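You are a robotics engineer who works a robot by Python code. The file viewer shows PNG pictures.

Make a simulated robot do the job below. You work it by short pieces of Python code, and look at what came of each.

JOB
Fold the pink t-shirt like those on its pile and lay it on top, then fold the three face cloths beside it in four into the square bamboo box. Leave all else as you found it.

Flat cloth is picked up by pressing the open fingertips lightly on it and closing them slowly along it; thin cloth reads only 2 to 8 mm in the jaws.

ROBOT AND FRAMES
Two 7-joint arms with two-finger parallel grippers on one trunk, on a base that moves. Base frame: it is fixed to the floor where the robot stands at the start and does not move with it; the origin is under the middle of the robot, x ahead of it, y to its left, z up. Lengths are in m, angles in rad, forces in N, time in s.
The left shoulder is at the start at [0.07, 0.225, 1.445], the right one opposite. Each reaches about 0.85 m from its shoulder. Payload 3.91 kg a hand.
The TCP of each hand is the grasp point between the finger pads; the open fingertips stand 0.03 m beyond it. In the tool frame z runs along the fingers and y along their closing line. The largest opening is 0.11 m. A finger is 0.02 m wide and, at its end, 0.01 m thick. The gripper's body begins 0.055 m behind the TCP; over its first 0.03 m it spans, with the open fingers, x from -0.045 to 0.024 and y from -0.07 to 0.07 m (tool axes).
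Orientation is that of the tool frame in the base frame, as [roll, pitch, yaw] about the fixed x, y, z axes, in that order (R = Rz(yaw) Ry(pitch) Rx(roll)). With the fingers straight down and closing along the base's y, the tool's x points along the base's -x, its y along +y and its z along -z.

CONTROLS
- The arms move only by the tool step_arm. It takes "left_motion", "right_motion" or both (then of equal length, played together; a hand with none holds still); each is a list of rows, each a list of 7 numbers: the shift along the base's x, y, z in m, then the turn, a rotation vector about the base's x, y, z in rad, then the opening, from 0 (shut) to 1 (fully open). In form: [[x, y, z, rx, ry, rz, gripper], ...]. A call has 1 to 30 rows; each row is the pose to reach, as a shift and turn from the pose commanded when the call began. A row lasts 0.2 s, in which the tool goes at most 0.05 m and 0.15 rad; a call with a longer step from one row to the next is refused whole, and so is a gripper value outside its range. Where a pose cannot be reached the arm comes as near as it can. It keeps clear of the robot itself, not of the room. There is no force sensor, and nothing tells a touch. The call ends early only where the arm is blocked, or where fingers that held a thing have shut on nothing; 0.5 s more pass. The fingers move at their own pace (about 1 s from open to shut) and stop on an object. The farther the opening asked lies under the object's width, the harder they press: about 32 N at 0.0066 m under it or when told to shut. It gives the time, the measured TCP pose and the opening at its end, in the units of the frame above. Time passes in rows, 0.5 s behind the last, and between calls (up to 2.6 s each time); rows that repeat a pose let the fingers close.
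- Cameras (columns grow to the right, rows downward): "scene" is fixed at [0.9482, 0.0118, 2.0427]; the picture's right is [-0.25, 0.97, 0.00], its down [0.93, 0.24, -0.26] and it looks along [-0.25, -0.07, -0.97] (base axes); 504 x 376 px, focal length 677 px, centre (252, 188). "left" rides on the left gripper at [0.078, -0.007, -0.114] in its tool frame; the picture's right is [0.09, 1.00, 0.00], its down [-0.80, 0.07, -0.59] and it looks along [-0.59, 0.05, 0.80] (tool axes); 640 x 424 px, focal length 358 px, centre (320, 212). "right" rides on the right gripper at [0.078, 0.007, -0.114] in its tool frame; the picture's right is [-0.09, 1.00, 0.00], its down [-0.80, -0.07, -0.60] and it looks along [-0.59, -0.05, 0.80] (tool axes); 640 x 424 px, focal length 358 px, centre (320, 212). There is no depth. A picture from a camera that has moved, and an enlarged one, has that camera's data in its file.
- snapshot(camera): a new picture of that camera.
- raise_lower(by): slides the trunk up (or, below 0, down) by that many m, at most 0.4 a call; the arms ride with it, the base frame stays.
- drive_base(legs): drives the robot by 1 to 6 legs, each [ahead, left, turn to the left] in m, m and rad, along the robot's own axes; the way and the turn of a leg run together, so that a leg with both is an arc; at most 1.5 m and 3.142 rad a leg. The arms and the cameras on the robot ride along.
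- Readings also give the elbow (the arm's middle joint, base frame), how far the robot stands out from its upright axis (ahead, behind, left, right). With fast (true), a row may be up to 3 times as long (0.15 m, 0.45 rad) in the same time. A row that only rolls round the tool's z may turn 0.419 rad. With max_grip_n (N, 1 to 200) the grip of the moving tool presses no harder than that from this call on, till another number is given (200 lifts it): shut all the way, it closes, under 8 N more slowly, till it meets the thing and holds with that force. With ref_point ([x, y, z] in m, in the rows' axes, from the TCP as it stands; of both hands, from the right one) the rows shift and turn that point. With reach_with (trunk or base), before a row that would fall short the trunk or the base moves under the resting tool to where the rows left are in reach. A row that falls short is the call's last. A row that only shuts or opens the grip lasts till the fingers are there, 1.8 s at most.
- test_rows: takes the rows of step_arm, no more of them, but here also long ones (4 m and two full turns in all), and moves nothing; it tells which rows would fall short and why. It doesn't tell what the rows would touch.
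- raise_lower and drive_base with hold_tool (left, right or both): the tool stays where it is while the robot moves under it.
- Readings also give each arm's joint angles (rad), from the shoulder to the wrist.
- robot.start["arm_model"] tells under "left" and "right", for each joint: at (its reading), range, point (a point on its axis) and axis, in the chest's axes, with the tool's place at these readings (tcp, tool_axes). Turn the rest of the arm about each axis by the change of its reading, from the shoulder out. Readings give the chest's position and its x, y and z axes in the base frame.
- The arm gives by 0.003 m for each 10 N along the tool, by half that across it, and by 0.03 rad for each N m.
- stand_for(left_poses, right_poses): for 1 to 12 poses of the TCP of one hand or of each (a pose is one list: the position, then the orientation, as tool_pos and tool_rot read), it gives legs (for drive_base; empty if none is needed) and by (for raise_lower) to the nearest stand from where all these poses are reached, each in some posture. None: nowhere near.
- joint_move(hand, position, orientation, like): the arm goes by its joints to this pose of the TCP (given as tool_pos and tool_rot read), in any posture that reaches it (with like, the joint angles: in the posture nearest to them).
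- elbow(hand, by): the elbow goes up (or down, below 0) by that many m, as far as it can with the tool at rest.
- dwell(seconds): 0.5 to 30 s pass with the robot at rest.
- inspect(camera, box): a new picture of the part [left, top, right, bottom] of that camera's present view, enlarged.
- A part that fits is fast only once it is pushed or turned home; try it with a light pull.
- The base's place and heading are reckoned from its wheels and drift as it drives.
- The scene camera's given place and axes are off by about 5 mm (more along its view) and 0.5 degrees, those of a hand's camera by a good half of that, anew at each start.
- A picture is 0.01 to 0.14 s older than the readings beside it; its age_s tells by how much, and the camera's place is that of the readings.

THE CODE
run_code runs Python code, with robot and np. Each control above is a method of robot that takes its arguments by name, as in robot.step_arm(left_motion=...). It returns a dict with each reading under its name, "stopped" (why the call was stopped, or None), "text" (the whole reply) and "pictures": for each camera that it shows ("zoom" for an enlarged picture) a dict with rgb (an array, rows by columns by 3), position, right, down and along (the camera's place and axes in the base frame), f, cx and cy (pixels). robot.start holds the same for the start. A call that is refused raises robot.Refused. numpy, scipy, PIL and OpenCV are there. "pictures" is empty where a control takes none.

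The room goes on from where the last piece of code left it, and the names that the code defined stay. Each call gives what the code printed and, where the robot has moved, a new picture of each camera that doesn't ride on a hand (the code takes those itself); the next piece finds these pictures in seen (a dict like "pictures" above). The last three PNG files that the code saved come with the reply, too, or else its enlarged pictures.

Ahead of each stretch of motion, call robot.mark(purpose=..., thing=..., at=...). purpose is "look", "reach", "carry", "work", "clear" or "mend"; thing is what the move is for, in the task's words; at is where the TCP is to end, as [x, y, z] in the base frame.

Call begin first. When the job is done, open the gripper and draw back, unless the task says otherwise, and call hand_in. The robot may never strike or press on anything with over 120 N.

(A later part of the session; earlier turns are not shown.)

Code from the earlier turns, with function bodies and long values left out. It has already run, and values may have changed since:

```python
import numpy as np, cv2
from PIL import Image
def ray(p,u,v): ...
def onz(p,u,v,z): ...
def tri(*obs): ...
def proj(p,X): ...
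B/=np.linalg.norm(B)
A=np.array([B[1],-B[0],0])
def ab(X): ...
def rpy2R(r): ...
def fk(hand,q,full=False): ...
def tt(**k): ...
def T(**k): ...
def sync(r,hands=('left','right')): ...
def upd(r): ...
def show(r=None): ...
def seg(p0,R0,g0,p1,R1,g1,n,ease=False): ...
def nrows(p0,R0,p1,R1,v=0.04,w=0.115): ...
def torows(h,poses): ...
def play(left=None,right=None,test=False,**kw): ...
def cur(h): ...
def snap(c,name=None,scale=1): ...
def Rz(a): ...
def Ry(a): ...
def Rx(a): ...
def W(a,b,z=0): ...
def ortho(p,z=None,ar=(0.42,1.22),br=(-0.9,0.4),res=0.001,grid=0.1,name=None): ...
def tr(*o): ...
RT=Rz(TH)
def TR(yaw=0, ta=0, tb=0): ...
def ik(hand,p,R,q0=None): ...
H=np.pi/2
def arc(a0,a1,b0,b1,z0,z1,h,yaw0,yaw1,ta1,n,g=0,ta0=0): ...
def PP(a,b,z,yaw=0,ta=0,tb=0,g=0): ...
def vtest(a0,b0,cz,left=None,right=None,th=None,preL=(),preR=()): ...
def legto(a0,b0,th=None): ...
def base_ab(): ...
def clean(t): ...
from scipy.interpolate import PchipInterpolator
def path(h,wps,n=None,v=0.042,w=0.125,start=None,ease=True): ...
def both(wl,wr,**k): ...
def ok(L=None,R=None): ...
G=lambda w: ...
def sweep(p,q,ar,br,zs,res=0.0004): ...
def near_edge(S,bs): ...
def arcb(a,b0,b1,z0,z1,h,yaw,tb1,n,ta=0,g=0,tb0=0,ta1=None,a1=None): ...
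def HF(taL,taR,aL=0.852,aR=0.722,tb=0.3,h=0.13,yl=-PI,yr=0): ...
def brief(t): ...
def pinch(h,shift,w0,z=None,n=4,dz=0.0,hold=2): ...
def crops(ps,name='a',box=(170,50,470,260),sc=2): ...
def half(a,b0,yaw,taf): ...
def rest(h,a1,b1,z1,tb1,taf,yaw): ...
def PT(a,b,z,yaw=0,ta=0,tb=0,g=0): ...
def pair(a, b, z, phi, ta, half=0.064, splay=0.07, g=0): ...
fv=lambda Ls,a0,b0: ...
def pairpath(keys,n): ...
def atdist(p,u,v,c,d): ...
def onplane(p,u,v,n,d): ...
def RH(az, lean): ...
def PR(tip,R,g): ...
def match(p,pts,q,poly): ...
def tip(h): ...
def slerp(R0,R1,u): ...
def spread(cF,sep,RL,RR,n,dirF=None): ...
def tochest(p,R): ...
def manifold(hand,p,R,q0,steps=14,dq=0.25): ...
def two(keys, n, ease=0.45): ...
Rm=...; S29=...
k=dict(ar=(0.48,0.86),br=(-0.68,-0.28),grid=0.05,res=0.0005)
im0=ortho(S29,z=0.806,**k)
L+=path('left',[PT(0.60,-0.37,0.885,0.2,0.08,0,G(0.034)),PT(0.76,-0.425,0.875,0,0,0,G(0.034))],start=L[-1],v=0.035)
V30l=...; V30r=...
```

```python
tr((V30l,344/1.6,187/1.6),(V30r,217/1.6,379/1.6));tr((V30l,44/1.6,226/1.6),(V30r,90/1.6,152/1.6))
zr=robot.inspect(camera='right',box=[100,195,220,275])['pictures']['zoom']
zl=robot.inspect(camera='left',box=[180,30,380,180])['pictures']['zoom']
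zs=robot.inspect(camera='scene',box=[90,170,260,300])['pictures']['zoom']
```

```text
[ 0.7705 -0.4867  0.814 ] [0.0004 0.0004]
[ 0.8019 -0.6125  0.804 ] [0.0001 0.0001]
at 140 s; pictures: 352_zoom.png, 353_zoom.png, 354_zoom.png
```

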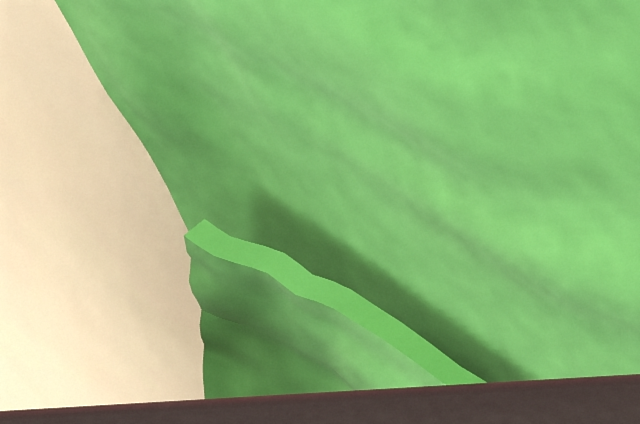

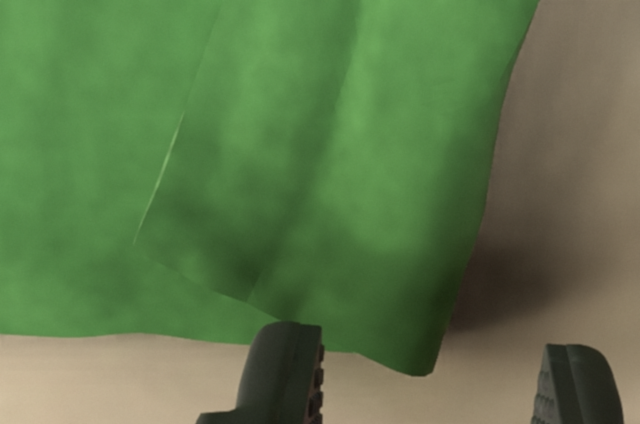

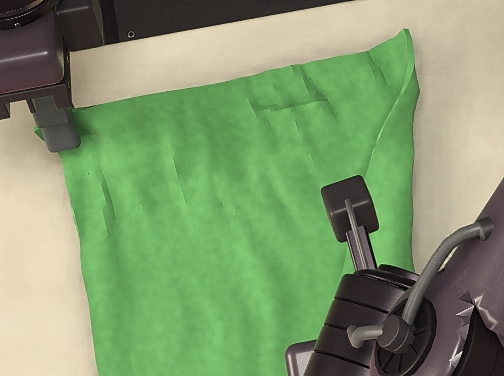

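```python
yw=0.385;dg=RT@np.array([-np.sin(yw),np.cos(yw),0]);w0=0.036
L=path('left',[PT(0.763,-0.4725,0.84,yw,g=G(w0)),PT(0.763,-0.473,0.8058,yw,g=G(w0))],v=0.022)
if ok(L):
    r=play(L);show();a1=snap('left')
    r=play(pinch('left',dg*0.010,w0,None,3));show();b1=snap('left')
    crops([a1,b1])
```

```text
left hand would fall short: row 3, 4, 5 (row 3: the arm would meet the robot's body; short by 0.007 m and 0.052 rad; the last pose is in reach with the trunk moved by -0.1 m; )
at 140 s; pictures: scene
```

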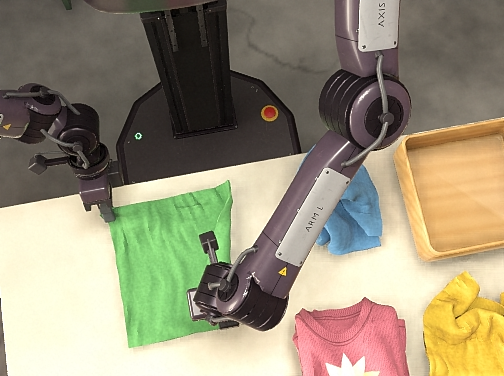

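```python
leg=legto(0.325,-0.445);print(leg)
r=robot.drive_base(legs=[leg],hold_tool='both');upd(r);print(r['stopped']);show();print(base_ab());sync(r)
V31l=snap('left','left',1.6);V31r=snap('right');S31=snap('scene')
Image.fromarray(np.hstack([ortho(S31,z=0.806,**k),ortho(V31l,z=0.814,**k)])).save('a.png')
```

```text
[0.04508662660853965, -0.04192964689887387, 0.003141915023280595]
None
left [ 0.871  -0.0606  0.9044] ab [ 0.7622 -0.4259  0.9044] [ 3.14   0.003 -2.7  ] w 0.0343 err [ 0.0024  0.0001 -0.0006] q [0.805, 0.209, -1.332, 1.129, -1.222, -0.682, 2.279]
right [ 0.7528 -0.3191  0.8491] ab [ 0.5451 -0.6094  0.8491] [-2.646 -0.004 -1.127] w 0.0027 err [-0.0007  0.0003  0.0008] q [0.593, 0.728, -2.269, 1.789, 0.73, -1.012, -0.124]
t 141.6 stopped None base [0.4857, -0.2651, 0.441] chest [0.489, -0.2653, 1.4447]
[ 0.3265 -0.4468  0.0009]
at 142 s; pictures: scene, left.png, a.png
```

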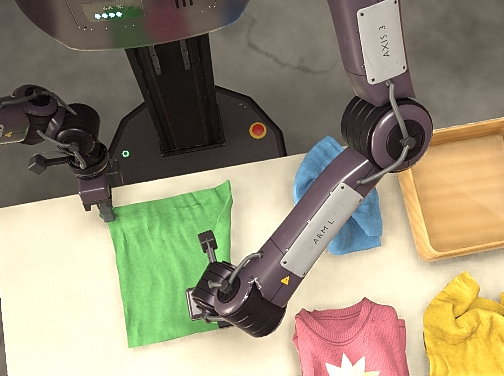

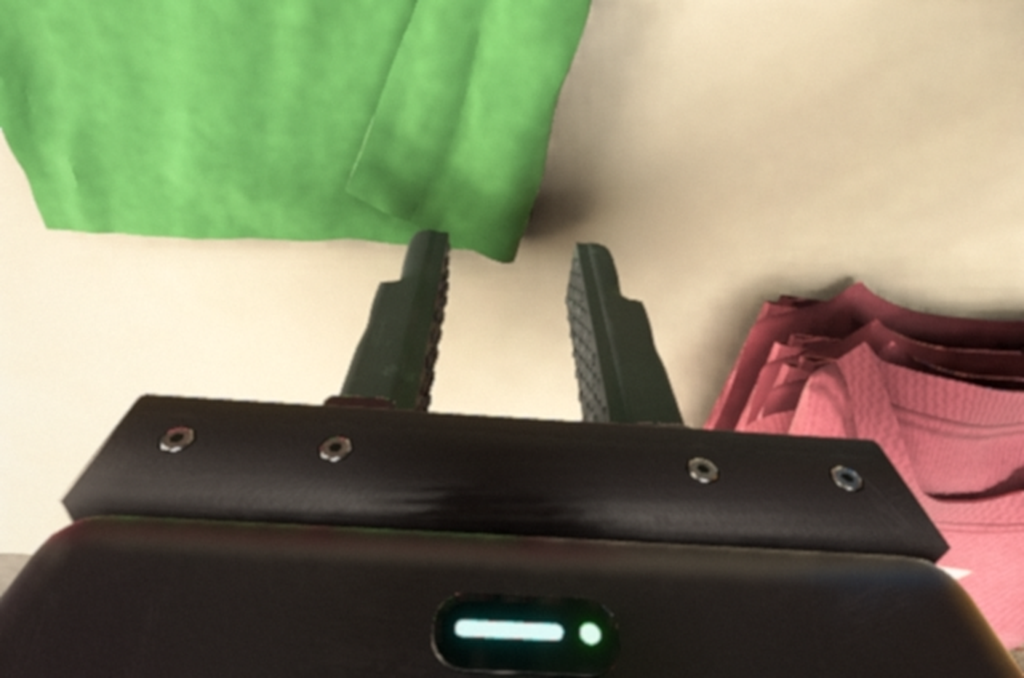

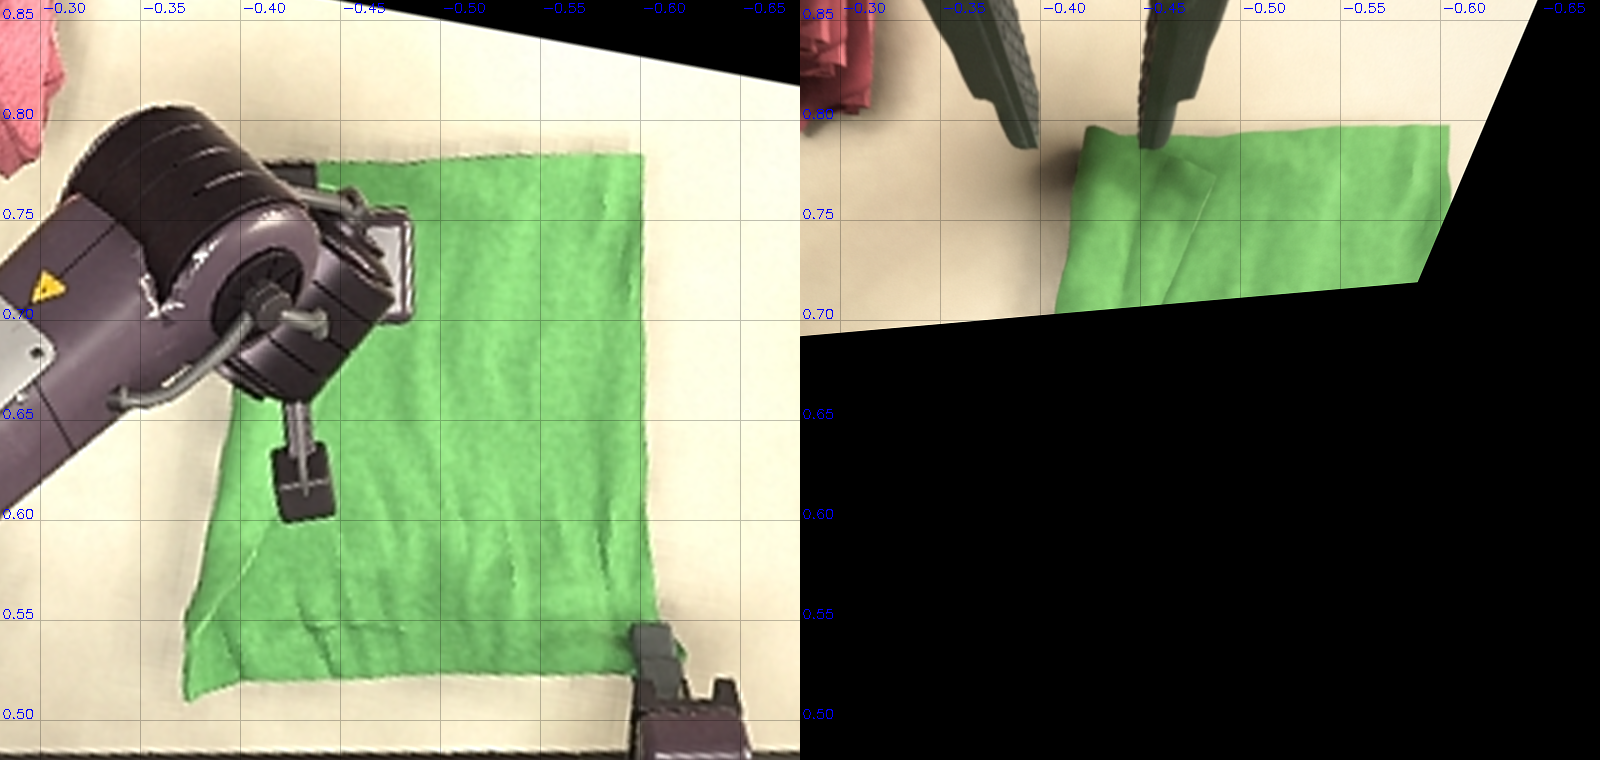

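```python
L=path('left',[PT(0.766,-0.4725,0.84,yw,g=G(w0)),PT(0.766,-0.473,0.8056,yw,g=G(w0))],v=0.022)
if ok(L):
    robot.mark(purpose='mend',thing='green face cloth, folded-over corner',at=L[-1][0].tolist())
    r=play(L);show();a1=snap('left')
    r=play(pinch('left',dg*0.010,w0,None,3));show();b1=snap('left')
    crops([a1,b1])
```

```text
left [ 0.8943 -0.1014  0.837 ] ab [ 0.7659 -0.4728  0.837 ] [-3.142  0.002 -2.316] w 0.0343 err [-0.0002  0.0002  0.0014] q [0.731, -0.049, -1.302, 0.679, -0.953, -0.684, 2.344]
right [ 0.7525 -0.3191  0.8492] ab [ 0.5448 -0.6093  0.8492] [-2.646 -0.004 -1.127] w 0.0027 err [-0.0003  0.      0.0001] q [0.595, 0.73, -2.265, 1.789, 0.724, -1.011, -0.12]
t 143.0 stopped None base [0.4854, -0.2649, 0.441] chest [0.4875, -0.2655, 1.4448]
left [ 0.8869 -0.0949  0.8364] ab [ 0.7619 -0.4637  0.8364] [ 3.138  0.    -2.318] w 0.0036 err [-0.0003 -0.0001  0.0008] q [0.719, -0.012, -1.302, 0.731, -0.965, -0.695, 2.356]
right [ 0.7525 -0.3189  0.8492] ab [ 0.5449 -0.6091  0.8492] [-2.646 -0.005 -1.127] w 0.0027 err [-0.0003  0.0002  0.0001] q [0.595, 0.73, -2.265, 1.789, 0.724, -1.011, -0.12]
t 144.3 stopped None base [0.4854, -0.265, 0.441] chest [0.4873, -0.2652, 1.4448]
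at 144 s; pictures: scene, a.png
```

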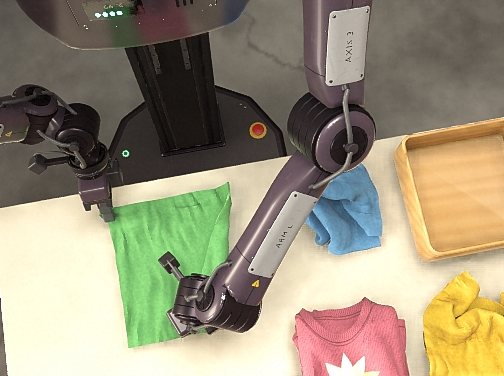

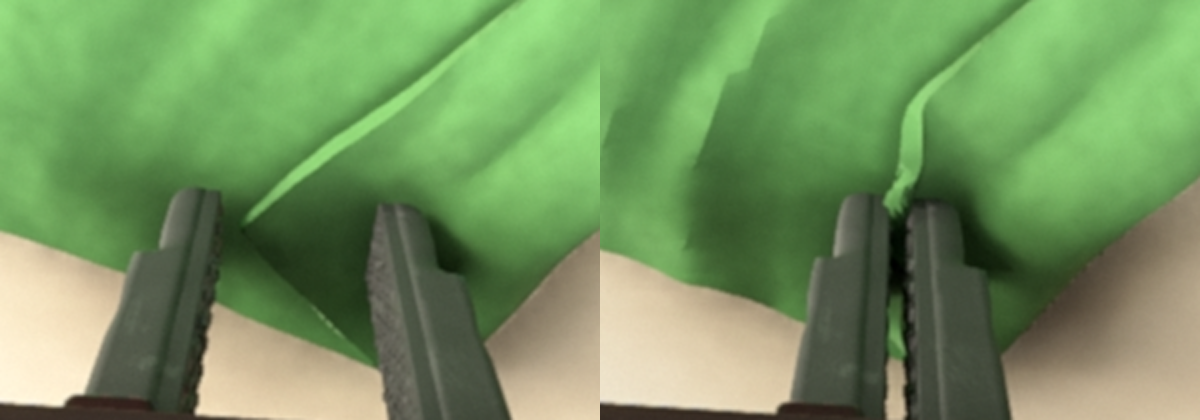

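```python
L=[]
for i in range(1,11):
    t=i/10;u=0.75*(1-np.cos(np.pi*t))/2+0.25*t
    L.append(PT(0.762+0.016*u,-0.464+0.090*u,0.806+0.012*u+0.04*np.sin(np.pi*t),yw+(-0.785-yw)*t,0,-0.15*u))
Rm=[PT(0.560,-0.61,0.822,H,0.5,0,G(0.016)),PT(0.555,-0.61,0.824,H,0.48,0,G(0.03)),PT(0.543,-0.61,0.826,H,0.44,0,G(0.034)),PT(0.53,-0.61,0.835,H,0.4,0,G(0.034)),PT(0.527,-0.61,0.86,H,0.35,0,G(0.034))]
Rm+=path('right',[PT(0.60,-0.61,0.885,H+0.2,0.2,0,G(0.036)),PT(0.79,-0.602,0.85,H+0.785,0,0,G(0.036))],start=Rm[-1],v=0.04)
if ok(L) and ok(None,Rm):
    r=play(L)
    robot.mark(purpose='reach',thing='green face cloth, far right corner',at=Rm[-1][0].tolist())
    r=play(None,Rm);show()
    V32l=snap('left','left',1.6);V32r=snap('right','right',1.6);S32=snap('scene')
    Image.fromarray(np.hstack([ortho(S32,z=0.804,**k),ortho(V32r,z=0.804,**k)])).save('a.png')
```

```text
left [ 0.8607 -0.0019  0.8477] ab [ 0.7779 -0.3684  0.8477] [-3.035  0.105  2.8  ] w 0.0034 err [-0.0006  0.0009  0.    ] q [0.876, 0.354, -1.611, 1.07, -0.887, -0.295, 1.36]
right [ 0.9715 -0.207   0.8793] ab [ 0.7907 -0.6012  0.8793] [-3.142 -0.005 -0.344] w 0.0338 err [ 0.0003  0.001  -0.0007] q [0.773, 0.461, -1.285, 1.138, -1.114, -0.574, -0.36]
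t 150.5 stopped None base [0.4854, -0.2649, 0.441] chest [0.4888, -0.2629, 1.4442]
at 150 s; pictures: scene, left.png, right.png, a.png
```

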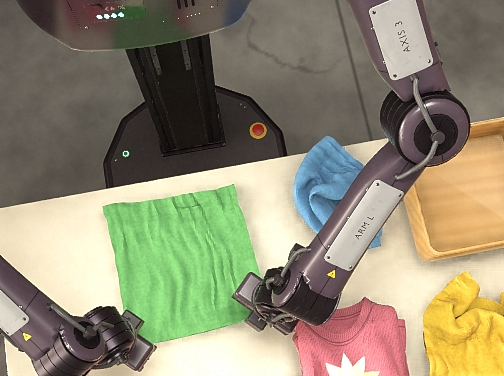

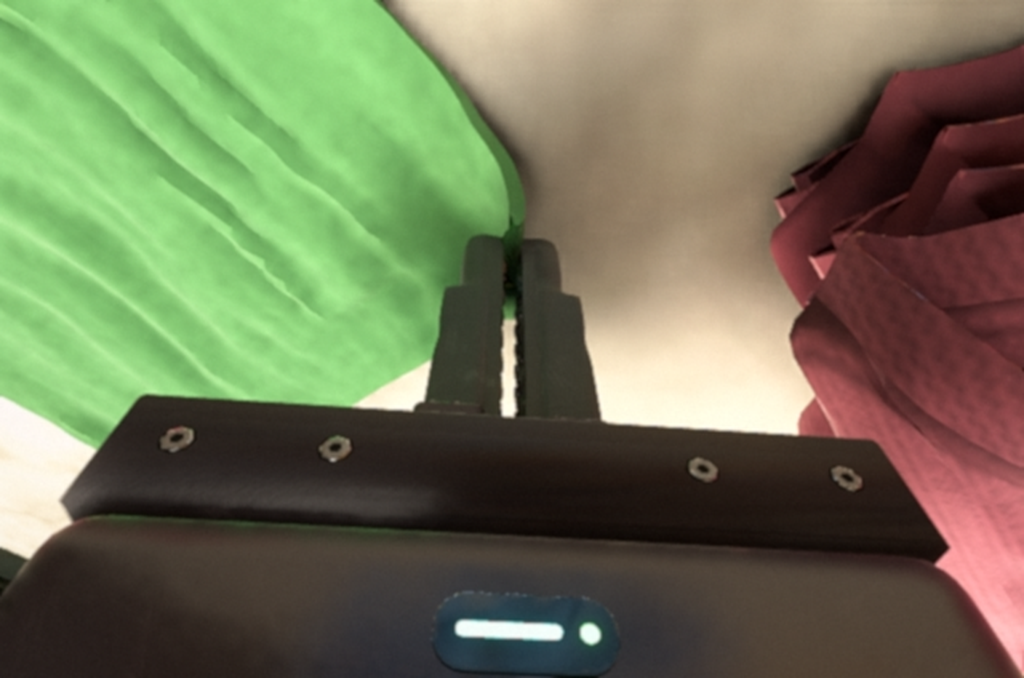

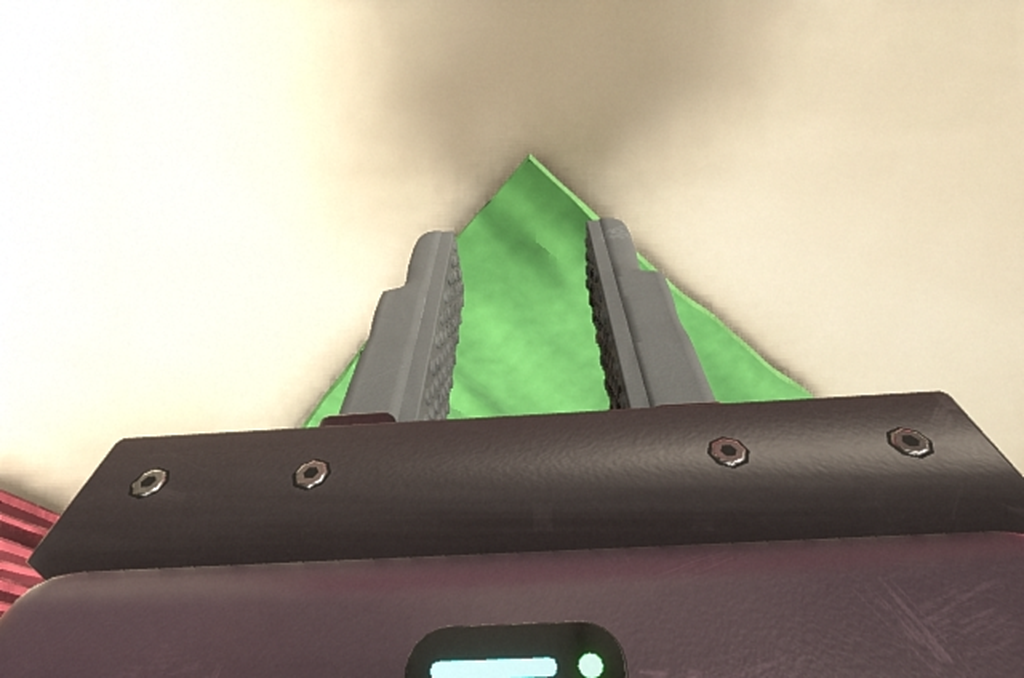

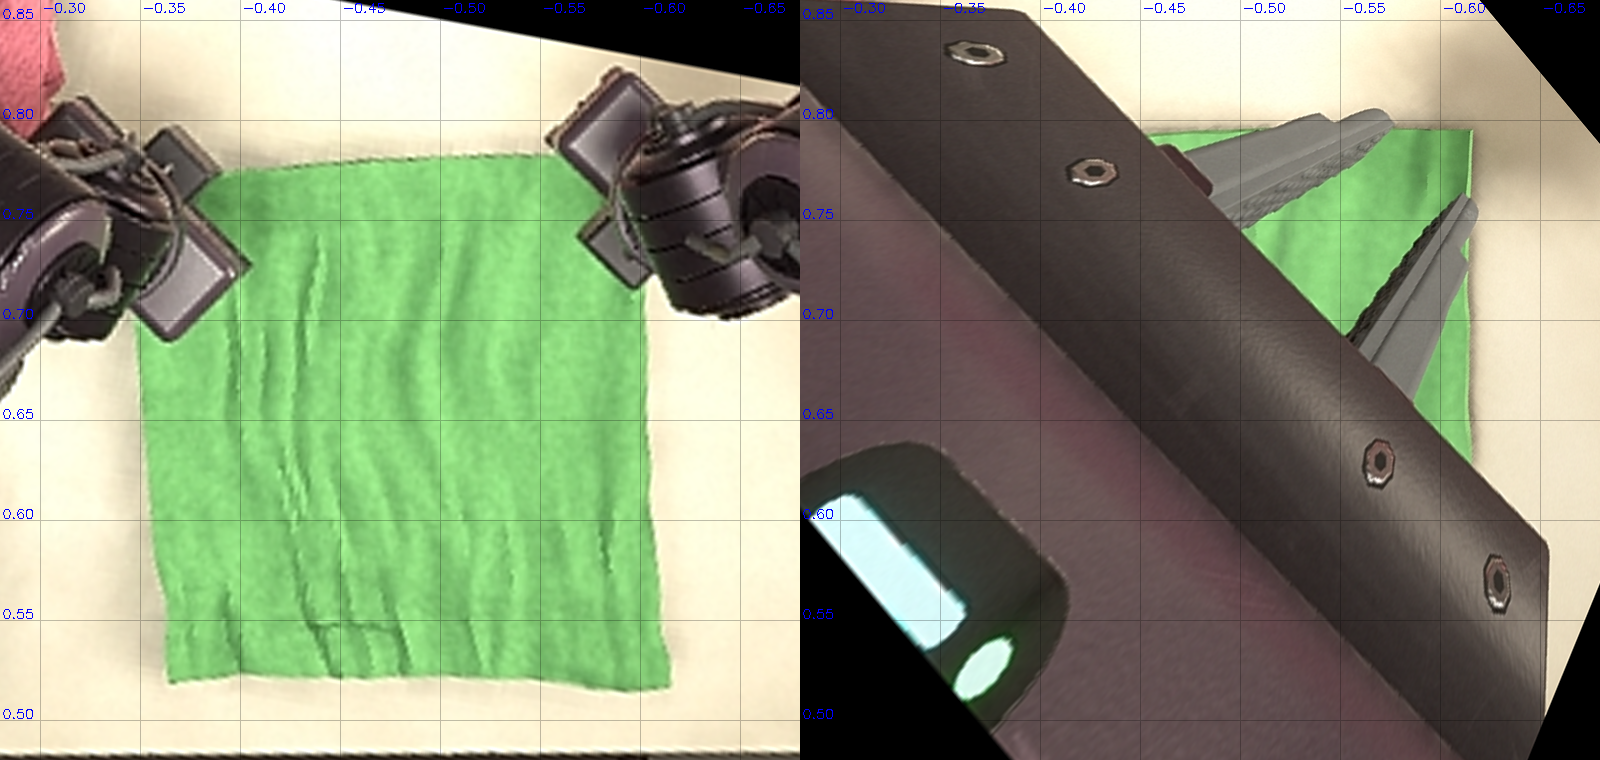

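```python
w0=0.030
Rm=path('right',[PT(0.785,-0.601,0.822,H,g=G(w0)),PT(0.785,-0.601,0.8008,H,g=G(w0))],v=0.02)
if ok(None,Rm):
    r=play(None,Rm);show();a1=snap('right')
    r=play(None,pinch('right',-A*0.011,w0,None,3));show();b1=snap('right')
    crops([a1,b1]);S33=snap('scene');ortho(S33,z=0.804,name='b',**k)
```

```text
left [ 0.86   -0.0019  0.8482] ab [ 0.7772 -0.3681  0.8482] [-3.035  0.106  2.8  ] w 0.0034 err [-0.0013  0.0009  0.0005] q [0.876, 0.353, -1.611, 1.066, -0.887, -0.293, 1.358]
right [ 0.9672 -0.2084  0.833 ] ab [ 0.7862 -0.6006  0.833 ] [-3.142 -0.003 -1.131] w 0.0307 err [0.001  0.0009 0.0022] q [0.637, 0.368, -1.117, 0.955, -0.988, -0.665, 0.166]
t 152.5 stopped None base [0.4854, -0.265, 0.441] chest [0.487, -0.2634, 1.4444]
left [ 0.8603 -0.0018  0.848 ] ab [ 0.7775 -0.3682  0.848 ] [-3.035  0.106  2.8  ] w 0.0034 err [-0.001   0.001   0.0003] q [0.876, 0.353, -1.611, 1.065, -0.887, -0.293, 1.358]
right [ 0.9565 -0.2122  0.8329] ab [ 0.7749 -0.5995  0.8329] [-3.138  0.002 -1.133] w 0.0046 err [0.0002 0.0017 0.0021] q [0.609, 0.396, -1.117, 1.018, -0.984, -0.675, 0.19]
t 153.9 stopped None base [0.4854, -0.2649, 0.441] chest [0.4871, -0.2634, 1.4443]
at 154 s; pictures: scene, a.png, b.png
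```

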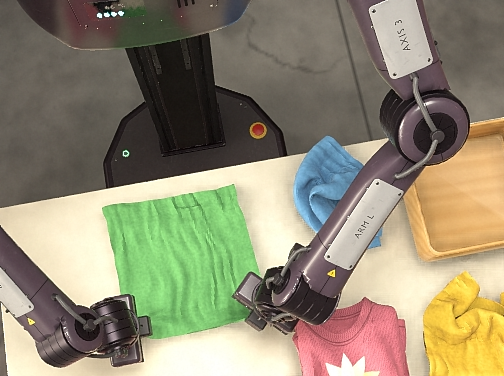

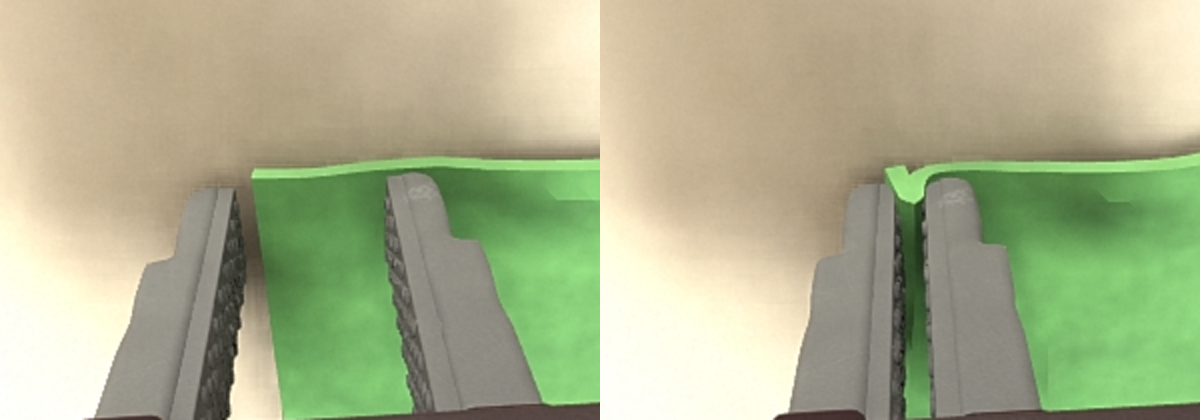

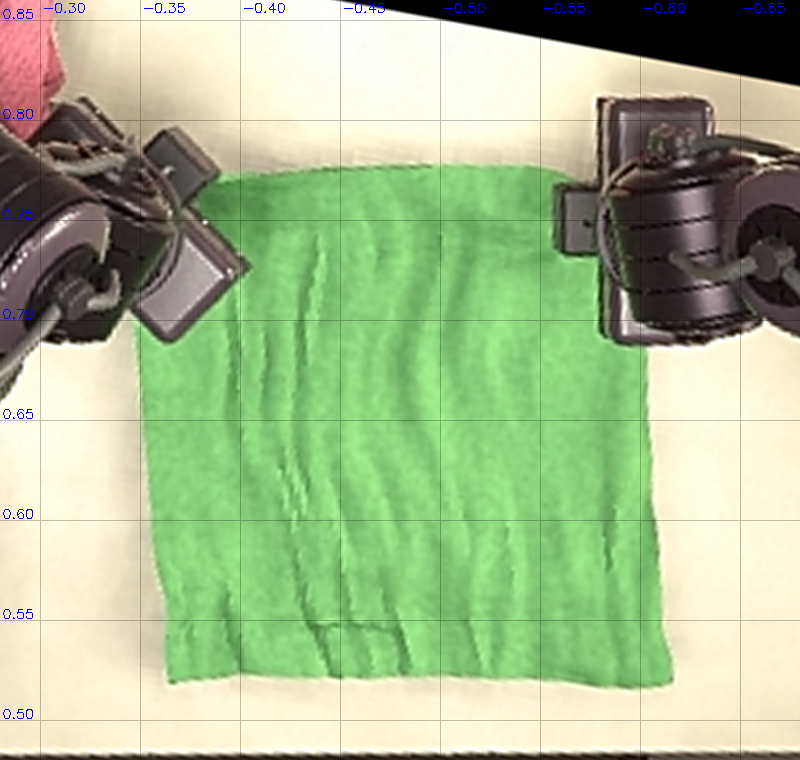

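```python
def foldpath(h,p1,hgt,y0,y1,t0,t1,n):
    p0=ab(tip(h));p1=np.array(p1);out=[]
    for i in range(1,n+1):
        t=i/n;u=0.75*(1-np.cos(np.pi*t))/2+0.25*t;p=p0+(p1-p0)*u;v=0.5*t+0.5*u
        out.append(PT(p[0],p[1],p[2]+hgt*np.sin(np.pi*t),y0+(y1-y0)*v,t0[0]+(t1[0]-t0[0])*v,t0[1]+(t1[1]-t0[1])*v))
    return out
L=foldpath('left',(0.555,-0.392,0.817),0.075,-0.785,-2.2,(0,-0.15),(0.42,-0.3),15)
Rm=foldpath('right',(0.559,-0.615,0.817),0.08,H,H,(0,0),(0.55,0),15)
if ok(L,Rm):
    robot.mark(purpose='work',thing='green face cloth, fold in half',at=Rm[-1][0].tolist())
    r=play(L,Rm);show()
    V34l=snap('left','left',1.6);V34r=snap('right','right',1.6);S34=snap('scene')
    ortho(S34,z=0.808,name='b',**k)
```

```text
left [ 0.6539 -0.1142  0.8439] ab [ 0.5429 -0.3819  0.8439] [ 2.63  -0.019  1.325] w 0.0034 err [-0.0009  0.0009  0.0007] q [0.698, 0.585, -2.313, 1.744, 0.478, -0.806, -0.431]
right [ 0.7537 -0.3243  0.8426] ab [ 0.5437 -0.6145  0.8426] [-2.592 -0.004 -1.127] w 0.004 err [0.0001 0.0006 0.    ] q [0.377, 0.766, -2.059, 1.728, 0.864, -0.895, -0.358]
t 157.5 stopped None base [0.4854, -0.2649, 0.441] chest [0.4857, -0.2645, 1.4448]
at 158 s; pictures: scene, left.png, right.png, b.png
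```

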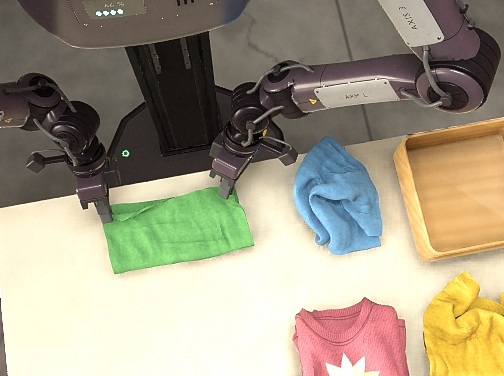

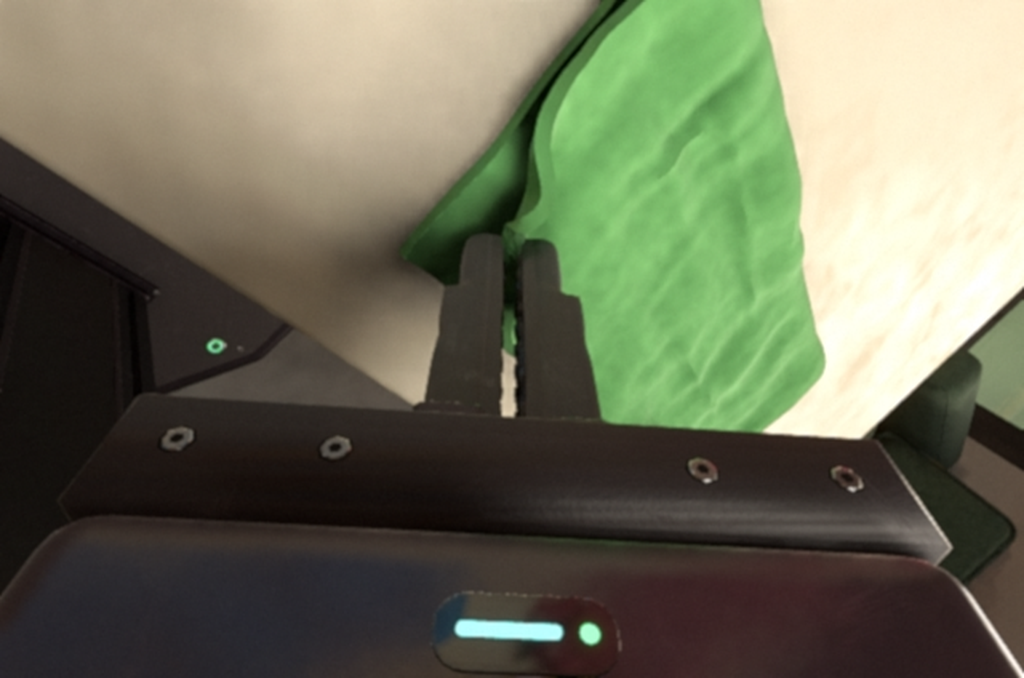

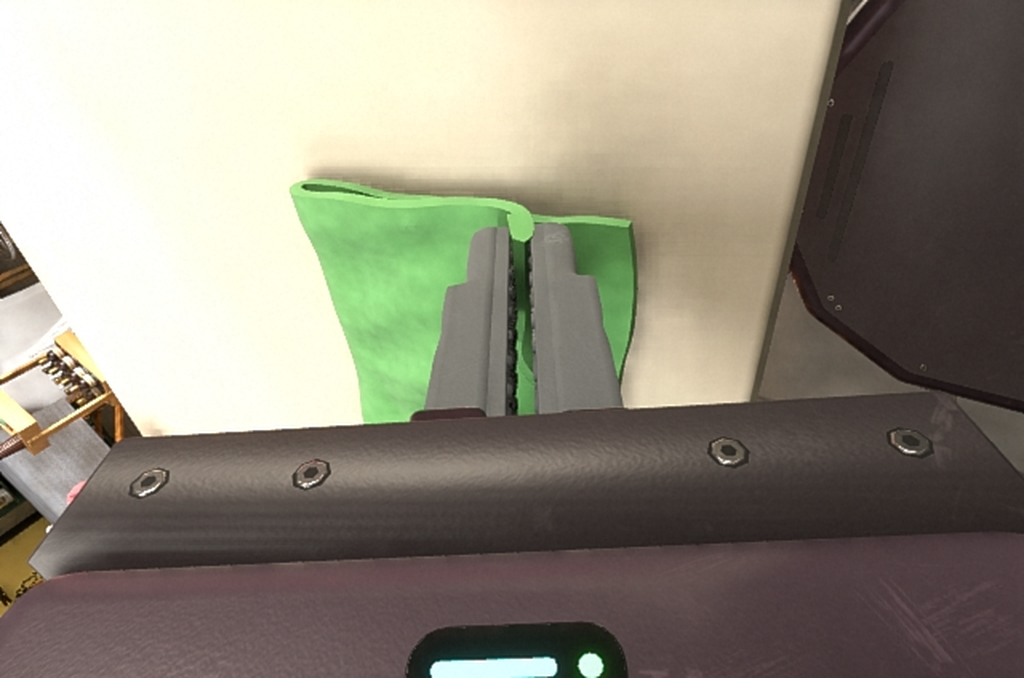

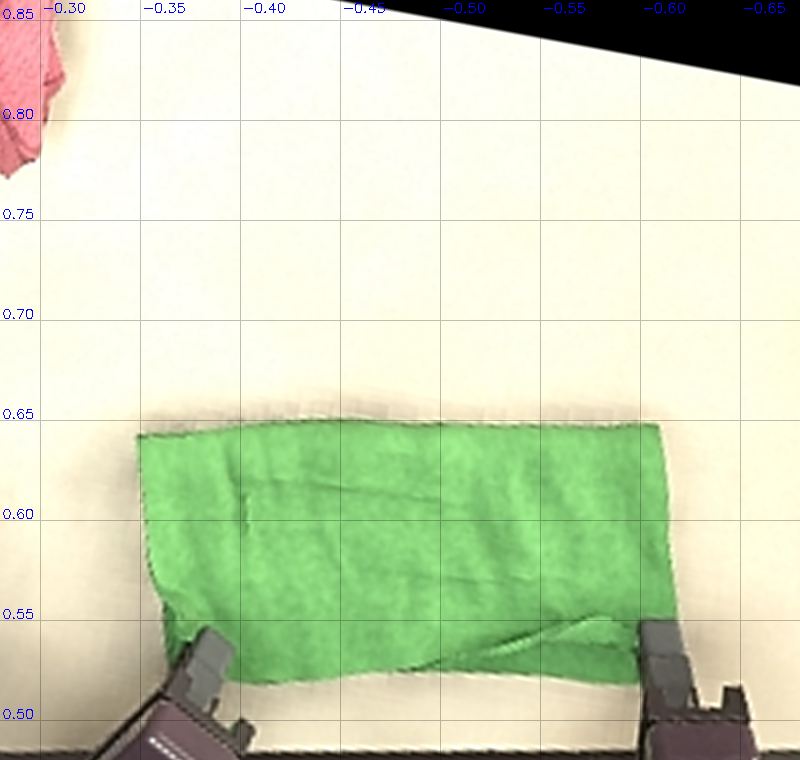

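```python
L=[PT(0.555,-0.392,0.818,-2.2,0.42,-0.3,G(0.016)),PT(0.551,-0.389,0.821,-2.2,0.41,-0.29,G(0.028)),PT(0.541,-0.381,0.824,-2.2,0.38,-0.26,G(0.03)),PT(0.53,-0.372,0.832,-2.2,0.33,-0.22,G(0.03)),PT(0.525,-0.368,0.855,-2.15,0.28,-0.18,G(0.03))]
Rm=[PT(0.559,-0.615,0.818,H,0.55,0,G(0.016)),PT(0.554,-0.615,0.821,H,0.53,0,G(0.028)),PT(0.541,-0.615,0.823,H,0.49,0,G(0.03)),PT(0.527,-0.615,0.83,H,0.43,0,G(0.03)),PT(0.522,-0.615,0.853,H-0.1,0.36,0,G(0.03))]
Rm2=path('right',[PT(0.56,-0.615,0.875,0.8,0.18,0.08,G(0.036)),PT(0.597,-0.61,0.85,0,0,0.15,G(0.036))],start=Rm[-1])
L2=path('left',[PT(0.56,-0.27,0.93,-1.9,0.15,-0.1,G(0.04)),PT(0.60,-0.20,0.95,-H,0.0,0,G(0.04))],start=L[-1],n=len(Rm2))
L+=L2;Rm+=Rm2
if ok(L,Rm):
    robot.mark(purpose='clear',thing='green face cloth',at=Rm[4][0].tolist())
    r=play(L[:5],Rm[:5]) if False else None
    r=play(L,Rm);show()
    V35r=snap('right','right',1.6);S35=snap('scene')
    k=dict(ar=(0.48,0.76),br=(-0.68,-0.30),grid=0.05,res=0.0005)
    Image.fromarray(np.hstack([ortho(S35,z=0.806,**k),ortho(V35r,z=0.806,**k)])).save('a.png')
```

```text
left [0.6275 0.0754 0.9802] ab [ 0.5998 -0.1991  0.9802] [ 3.14  -0.002  2.011] w 0.0393 err [-0.0005  0.0007  0.0002] q [0.747, 1.194, -1.475, 2.138, -1.103, -0.595, 0.791]
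right [ 0.8018 -0.3006  0.8799] ab [ 0.5973 -0.6136  0.8799] [ 2.995 -0.004 -2.7  ] w 0.0349 err [-0.0001  0.001   0.0002] q [0.091, 0.822, -0.901, 1.799, -0.92, -0.749, 1.859]
t 162.1 stopped None base [0.4854, -0.2649, 0.441] chest [0.4858, -0.2635, 1.4441]
at 162 s; pictures: scene, right.png, a.png
```

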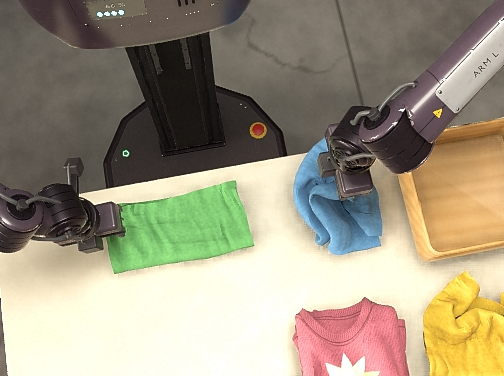

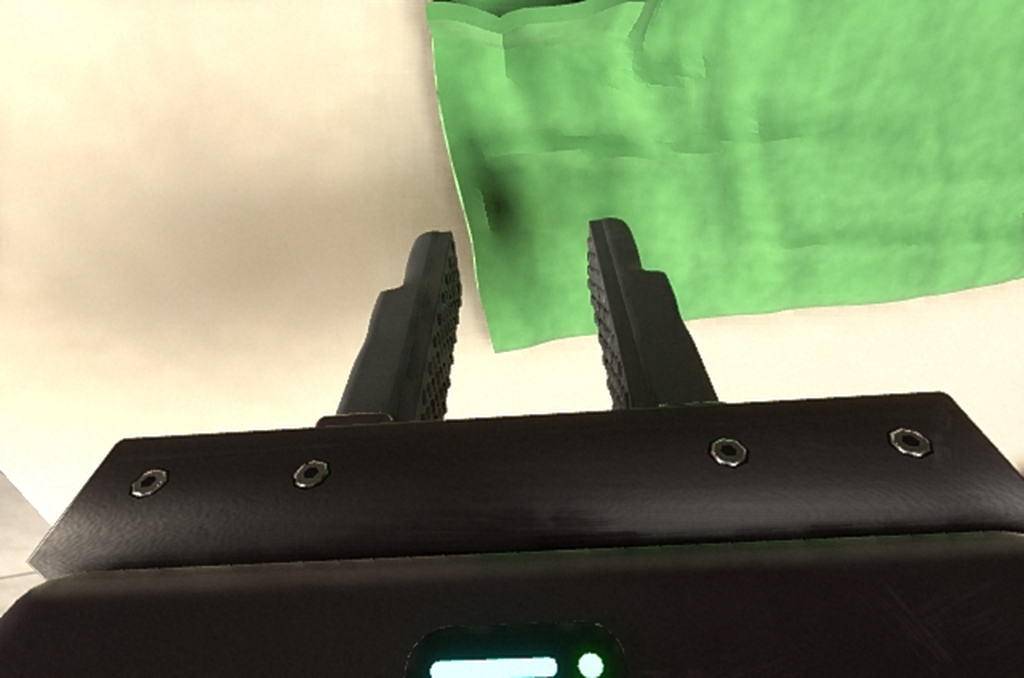

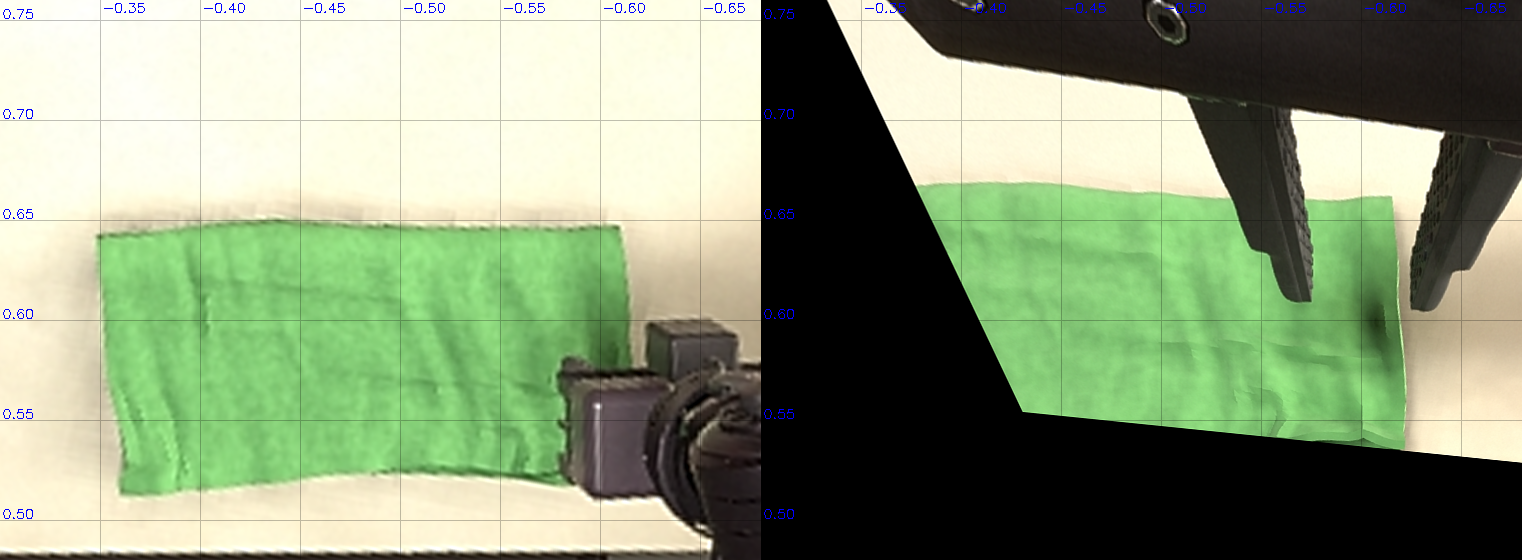

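```python
w0=0.034
Rm=path('right',[PT(0.598,-0.611,0.8025,0,0,0.15,G(w0))],v=0.018)
robot.mark(purpose='reach',thing='green face cloth, right end',at=Rm[-1][0].tolist())
r=play(None,Rm);show();a1=snap('right')
r=play(None,pinch('right',B*0.012,w0,None,3));show();b1=snap('right')
crops([a1,b1])
for tbe in(-0.5,-0.35,-0.2):
    Rf=foldpath('right',(0.595,-0.396,0.826),0.075,0,0.04,(0,0.15),(0,tbe),14)
    Lf=path('left',[PT(0.60,-0.09,0.96,-H,0,0,G(0.04))],n=7)
    print(tbe,brief(play(Lf,Rf,test=True)))
```

```text
left [0.6272 0.0755 0.9803] ab [ 0.5996 -0.1989  0.9803] [ 3.14  -0.002  2.011] w 0.0393 err [-0.0008  0.0008  0.0003] q [0.747, 1.194, -1.475, 2.138, -1.101, -0.597, 0.791]
right [ 0.8033 -0.3008  0.8335] ab [ 0.5986 -0.6144  0.8335] [ 2.993 -0.002 -2.7  ] w 0.0349 err [0.0001 0.0012 0.0013] q [0.091, 0.757, -0.953, 1.634, -0.768, -0.707, 1.702]
t 163.1 stopped None base [0.4854, -0.2649, 0.441] chest [0.4853, -0.2636, 1.4442]
left [0.6274 0.0754 0.9802] ab [ 0.5997 -0.1991  0.9802] [ 3.14  -0.002  2.011] w 0.0393 err [-0.0006  0.0007  0.0002] q [0.747, 1.194, -1.475, 2.136, -1.103, -0.595, 0.791]
right [ 0.7989 -0.2906  0.8342] ab [ 0.5989 -0.6033  0.8342] [ 2.995 -0.002 -2.7  ] w 0.01 err [0.0008 0.0006 0.002 ] q [0.094, 0.731, -0.958, 1.634, -0.771, -0.733, 1.709]
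t 164.5 stopped None base [0.4854, -0.265, 0.441] chest [0.4853, -0.2637, 1.4441]
-0.5 R:13, 14 the arm would meet the 0.007
-0.35 OK
-0.2 OK
at 164 s; pictures: scene, a.png
```

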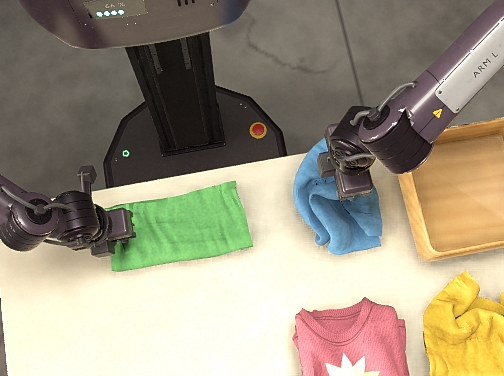

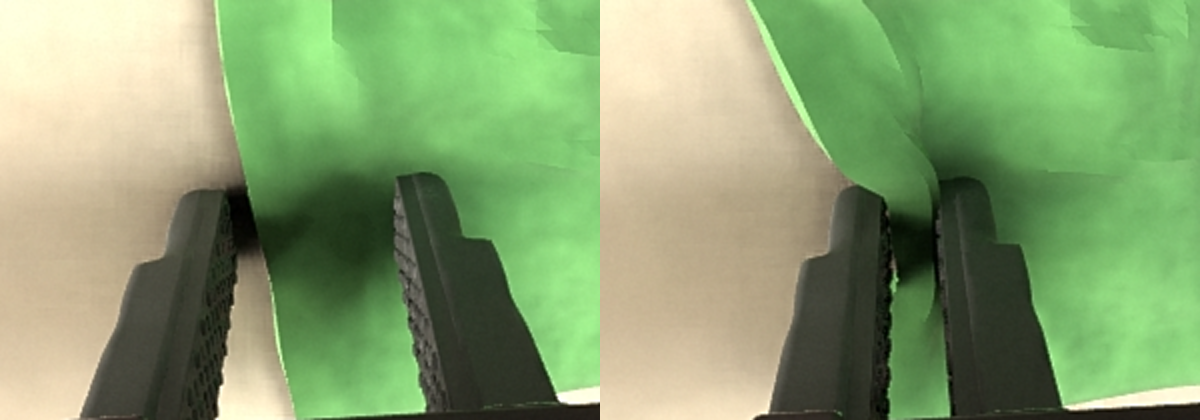

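```python
for tbe in(-0.43,-0.35):
    Rf=foldpath('right',(0.595,-0.396,0.826),0.075,0,0.04,(0,0.15),(0,tbe),14)
    if ok(Lf,Rf):
        robot.mark(purpose='work',thing='green face cloth, fold in four',at=Rf[-1][0].tolist())
        r=play(Lf,Rf);show()
        V36r=snap('right','right',1.6);V36l=snap('left','left',1.6);S36=snap('scene')
        Image.fromarray(np.hstack([ortho(S36,z=0.81,**k),ortho(V36r,z=0.81,**k)])).save('a.png')
        break
```

```text
right hand would fall short: row 14 (row 14: the arm would meet the robot's body; short by 0.009 m and 0.017 rad; the last pose is in reach with the trunk moved by -0.05 m; )
left [0.5807 0.1756 0.9902] ab [ 0.6002 -0.0886  0.9902] [3.142 0.002 2.011] w 0.0393 err [-0.0005  0.0014  0.0002] q [0.714, 1.506, -1.447, 2.091, -0.927, -0.386, 0.461]
right [ 0.7024 -0.0944  0.8543] ab [ 0.5952 -0.3847  0.8543] [-2.791 -0.014 -2.667] w 0.01 err [-0.0002  0.001   0.0001] q [0.202, -0.087, -1.129, 1.121, -0.435, -1.6, 1.496]
t 169.2 stopped None base [0.4854, -0.265, 0.441] chest [0.4845, -0.261, 1.4449]
at 169 s; pictures: scene, right.png, left.png, a.png
```

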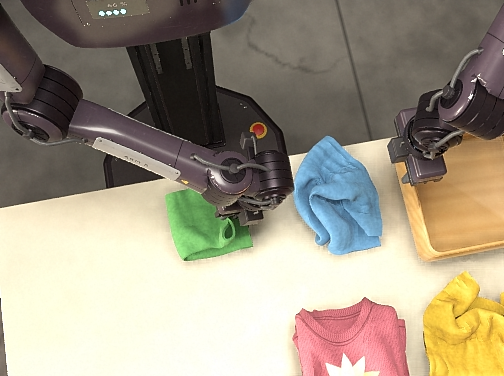

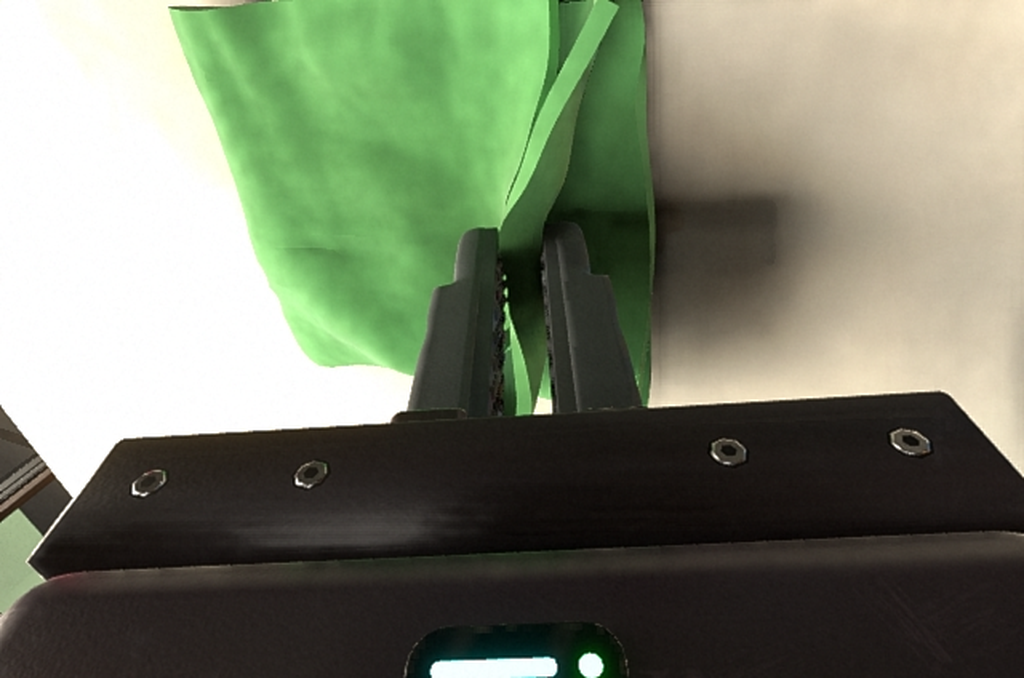

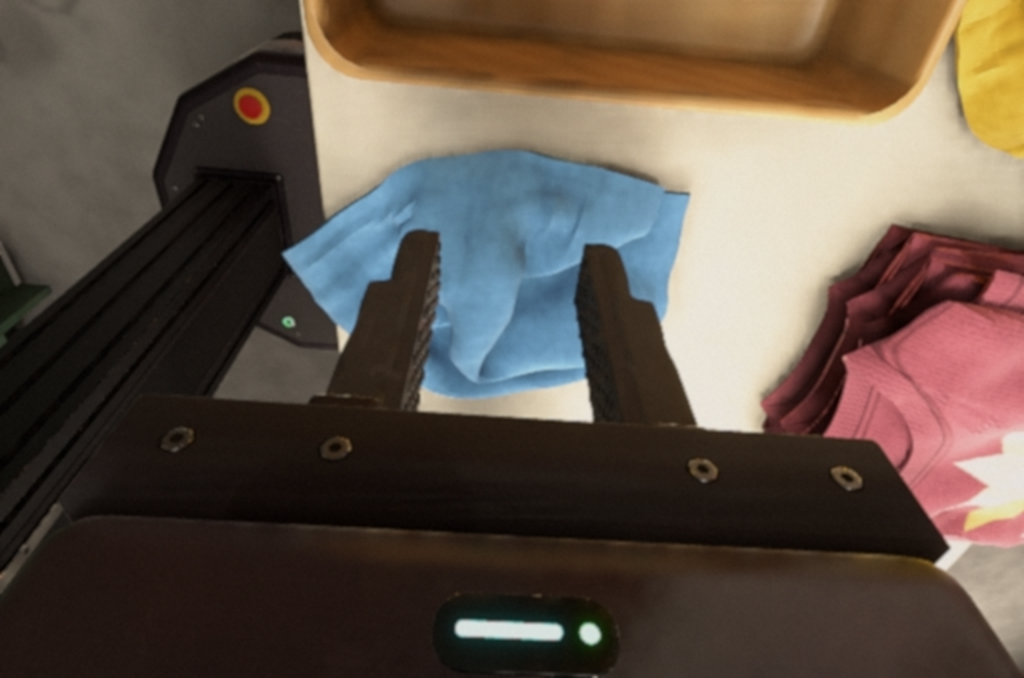

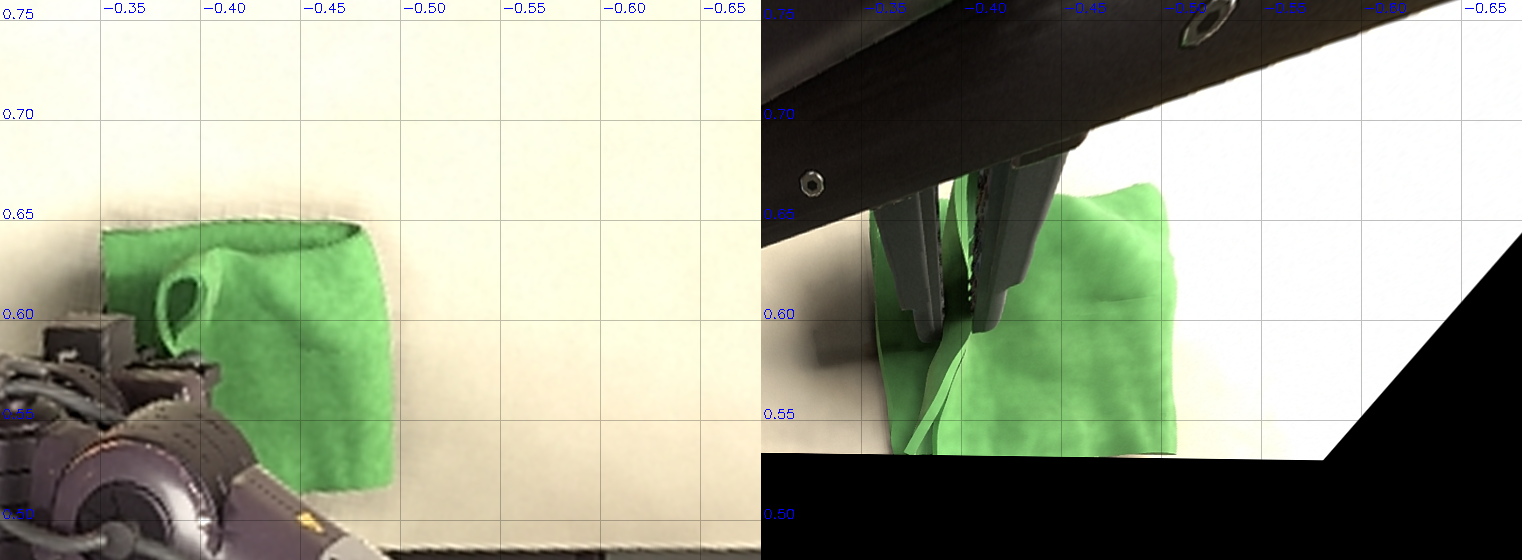

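```python
Rm=[PT(0.597,-0.389,0.825,0.04,0,-0.31),PT(0.598,-0.383,0.824,0.04,0,-0.27)]
Rm+=[PT(0.598,-0.381,0.824,0.04,0,-0.25,G(0.022)),PT(0.598,-0.374,0.825,0.04,0,-0.2,G(0.034)),PT(0.598,-0.362,0.826,0.04,0,-0.13,G(0.036)),PT(0.598,-0.348,0.829,0.04,0,-0.05,G(0.036)),PT(0.598,-0.339,0.84,0.04,0,0.02,G(0.036)),PT(0.598,-0.342,0.868,0.04,0,0.05,G(0.036))]
Rm2=path('right',[PT(0.60,-0.42,0.92,0.4,0.03,0.05,G(0.04)),PT(0.62,-0.68,0.96,H,0,0.1,G(0.045))],start=Rm[-1])
if ok(None,Rm+Rm2):
    robot.mark(purpose='clear',thing='green face cloth',at=Rm2[-1][0].tolist())
    r=play(None,Rm+Rm2);show()
    V37r=snap('right','right',1.6);S37=snap('scene')
    Image.fromarray(np.hstack([ortho(S37,z=0.812,**k),ortho(V37r,z=0.812,**k)])).save('a.png')
```

```text
left [0.581  0.1761 0.9901] ab [ 0.6007 -0.0882  0.9901] [3.142 0.002 2.011] w 0.0393 err [-0.0002  0.0019  0.0001] q [0.714, 1.506, -1.445, 2.086, -0.927, -0.38, 0.456]
right [ 0.8526 -0.3529  0.9908] ab [ 0.621  -0.6825  0.9908] [-3.138  0.101 -1.131] w 0.0435 err [0.0007 0.0008 0.0009] q [-0.501, -0.143, 0.091, 2.161, 0.244, -1.658, -1.969]
t 176.1 stopped None base [0.4854, -0.2649, 0.441] chest [0.4847, -0.2626, 1.4447]
at 176 s; pictures: scene, right.png, a.png
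```

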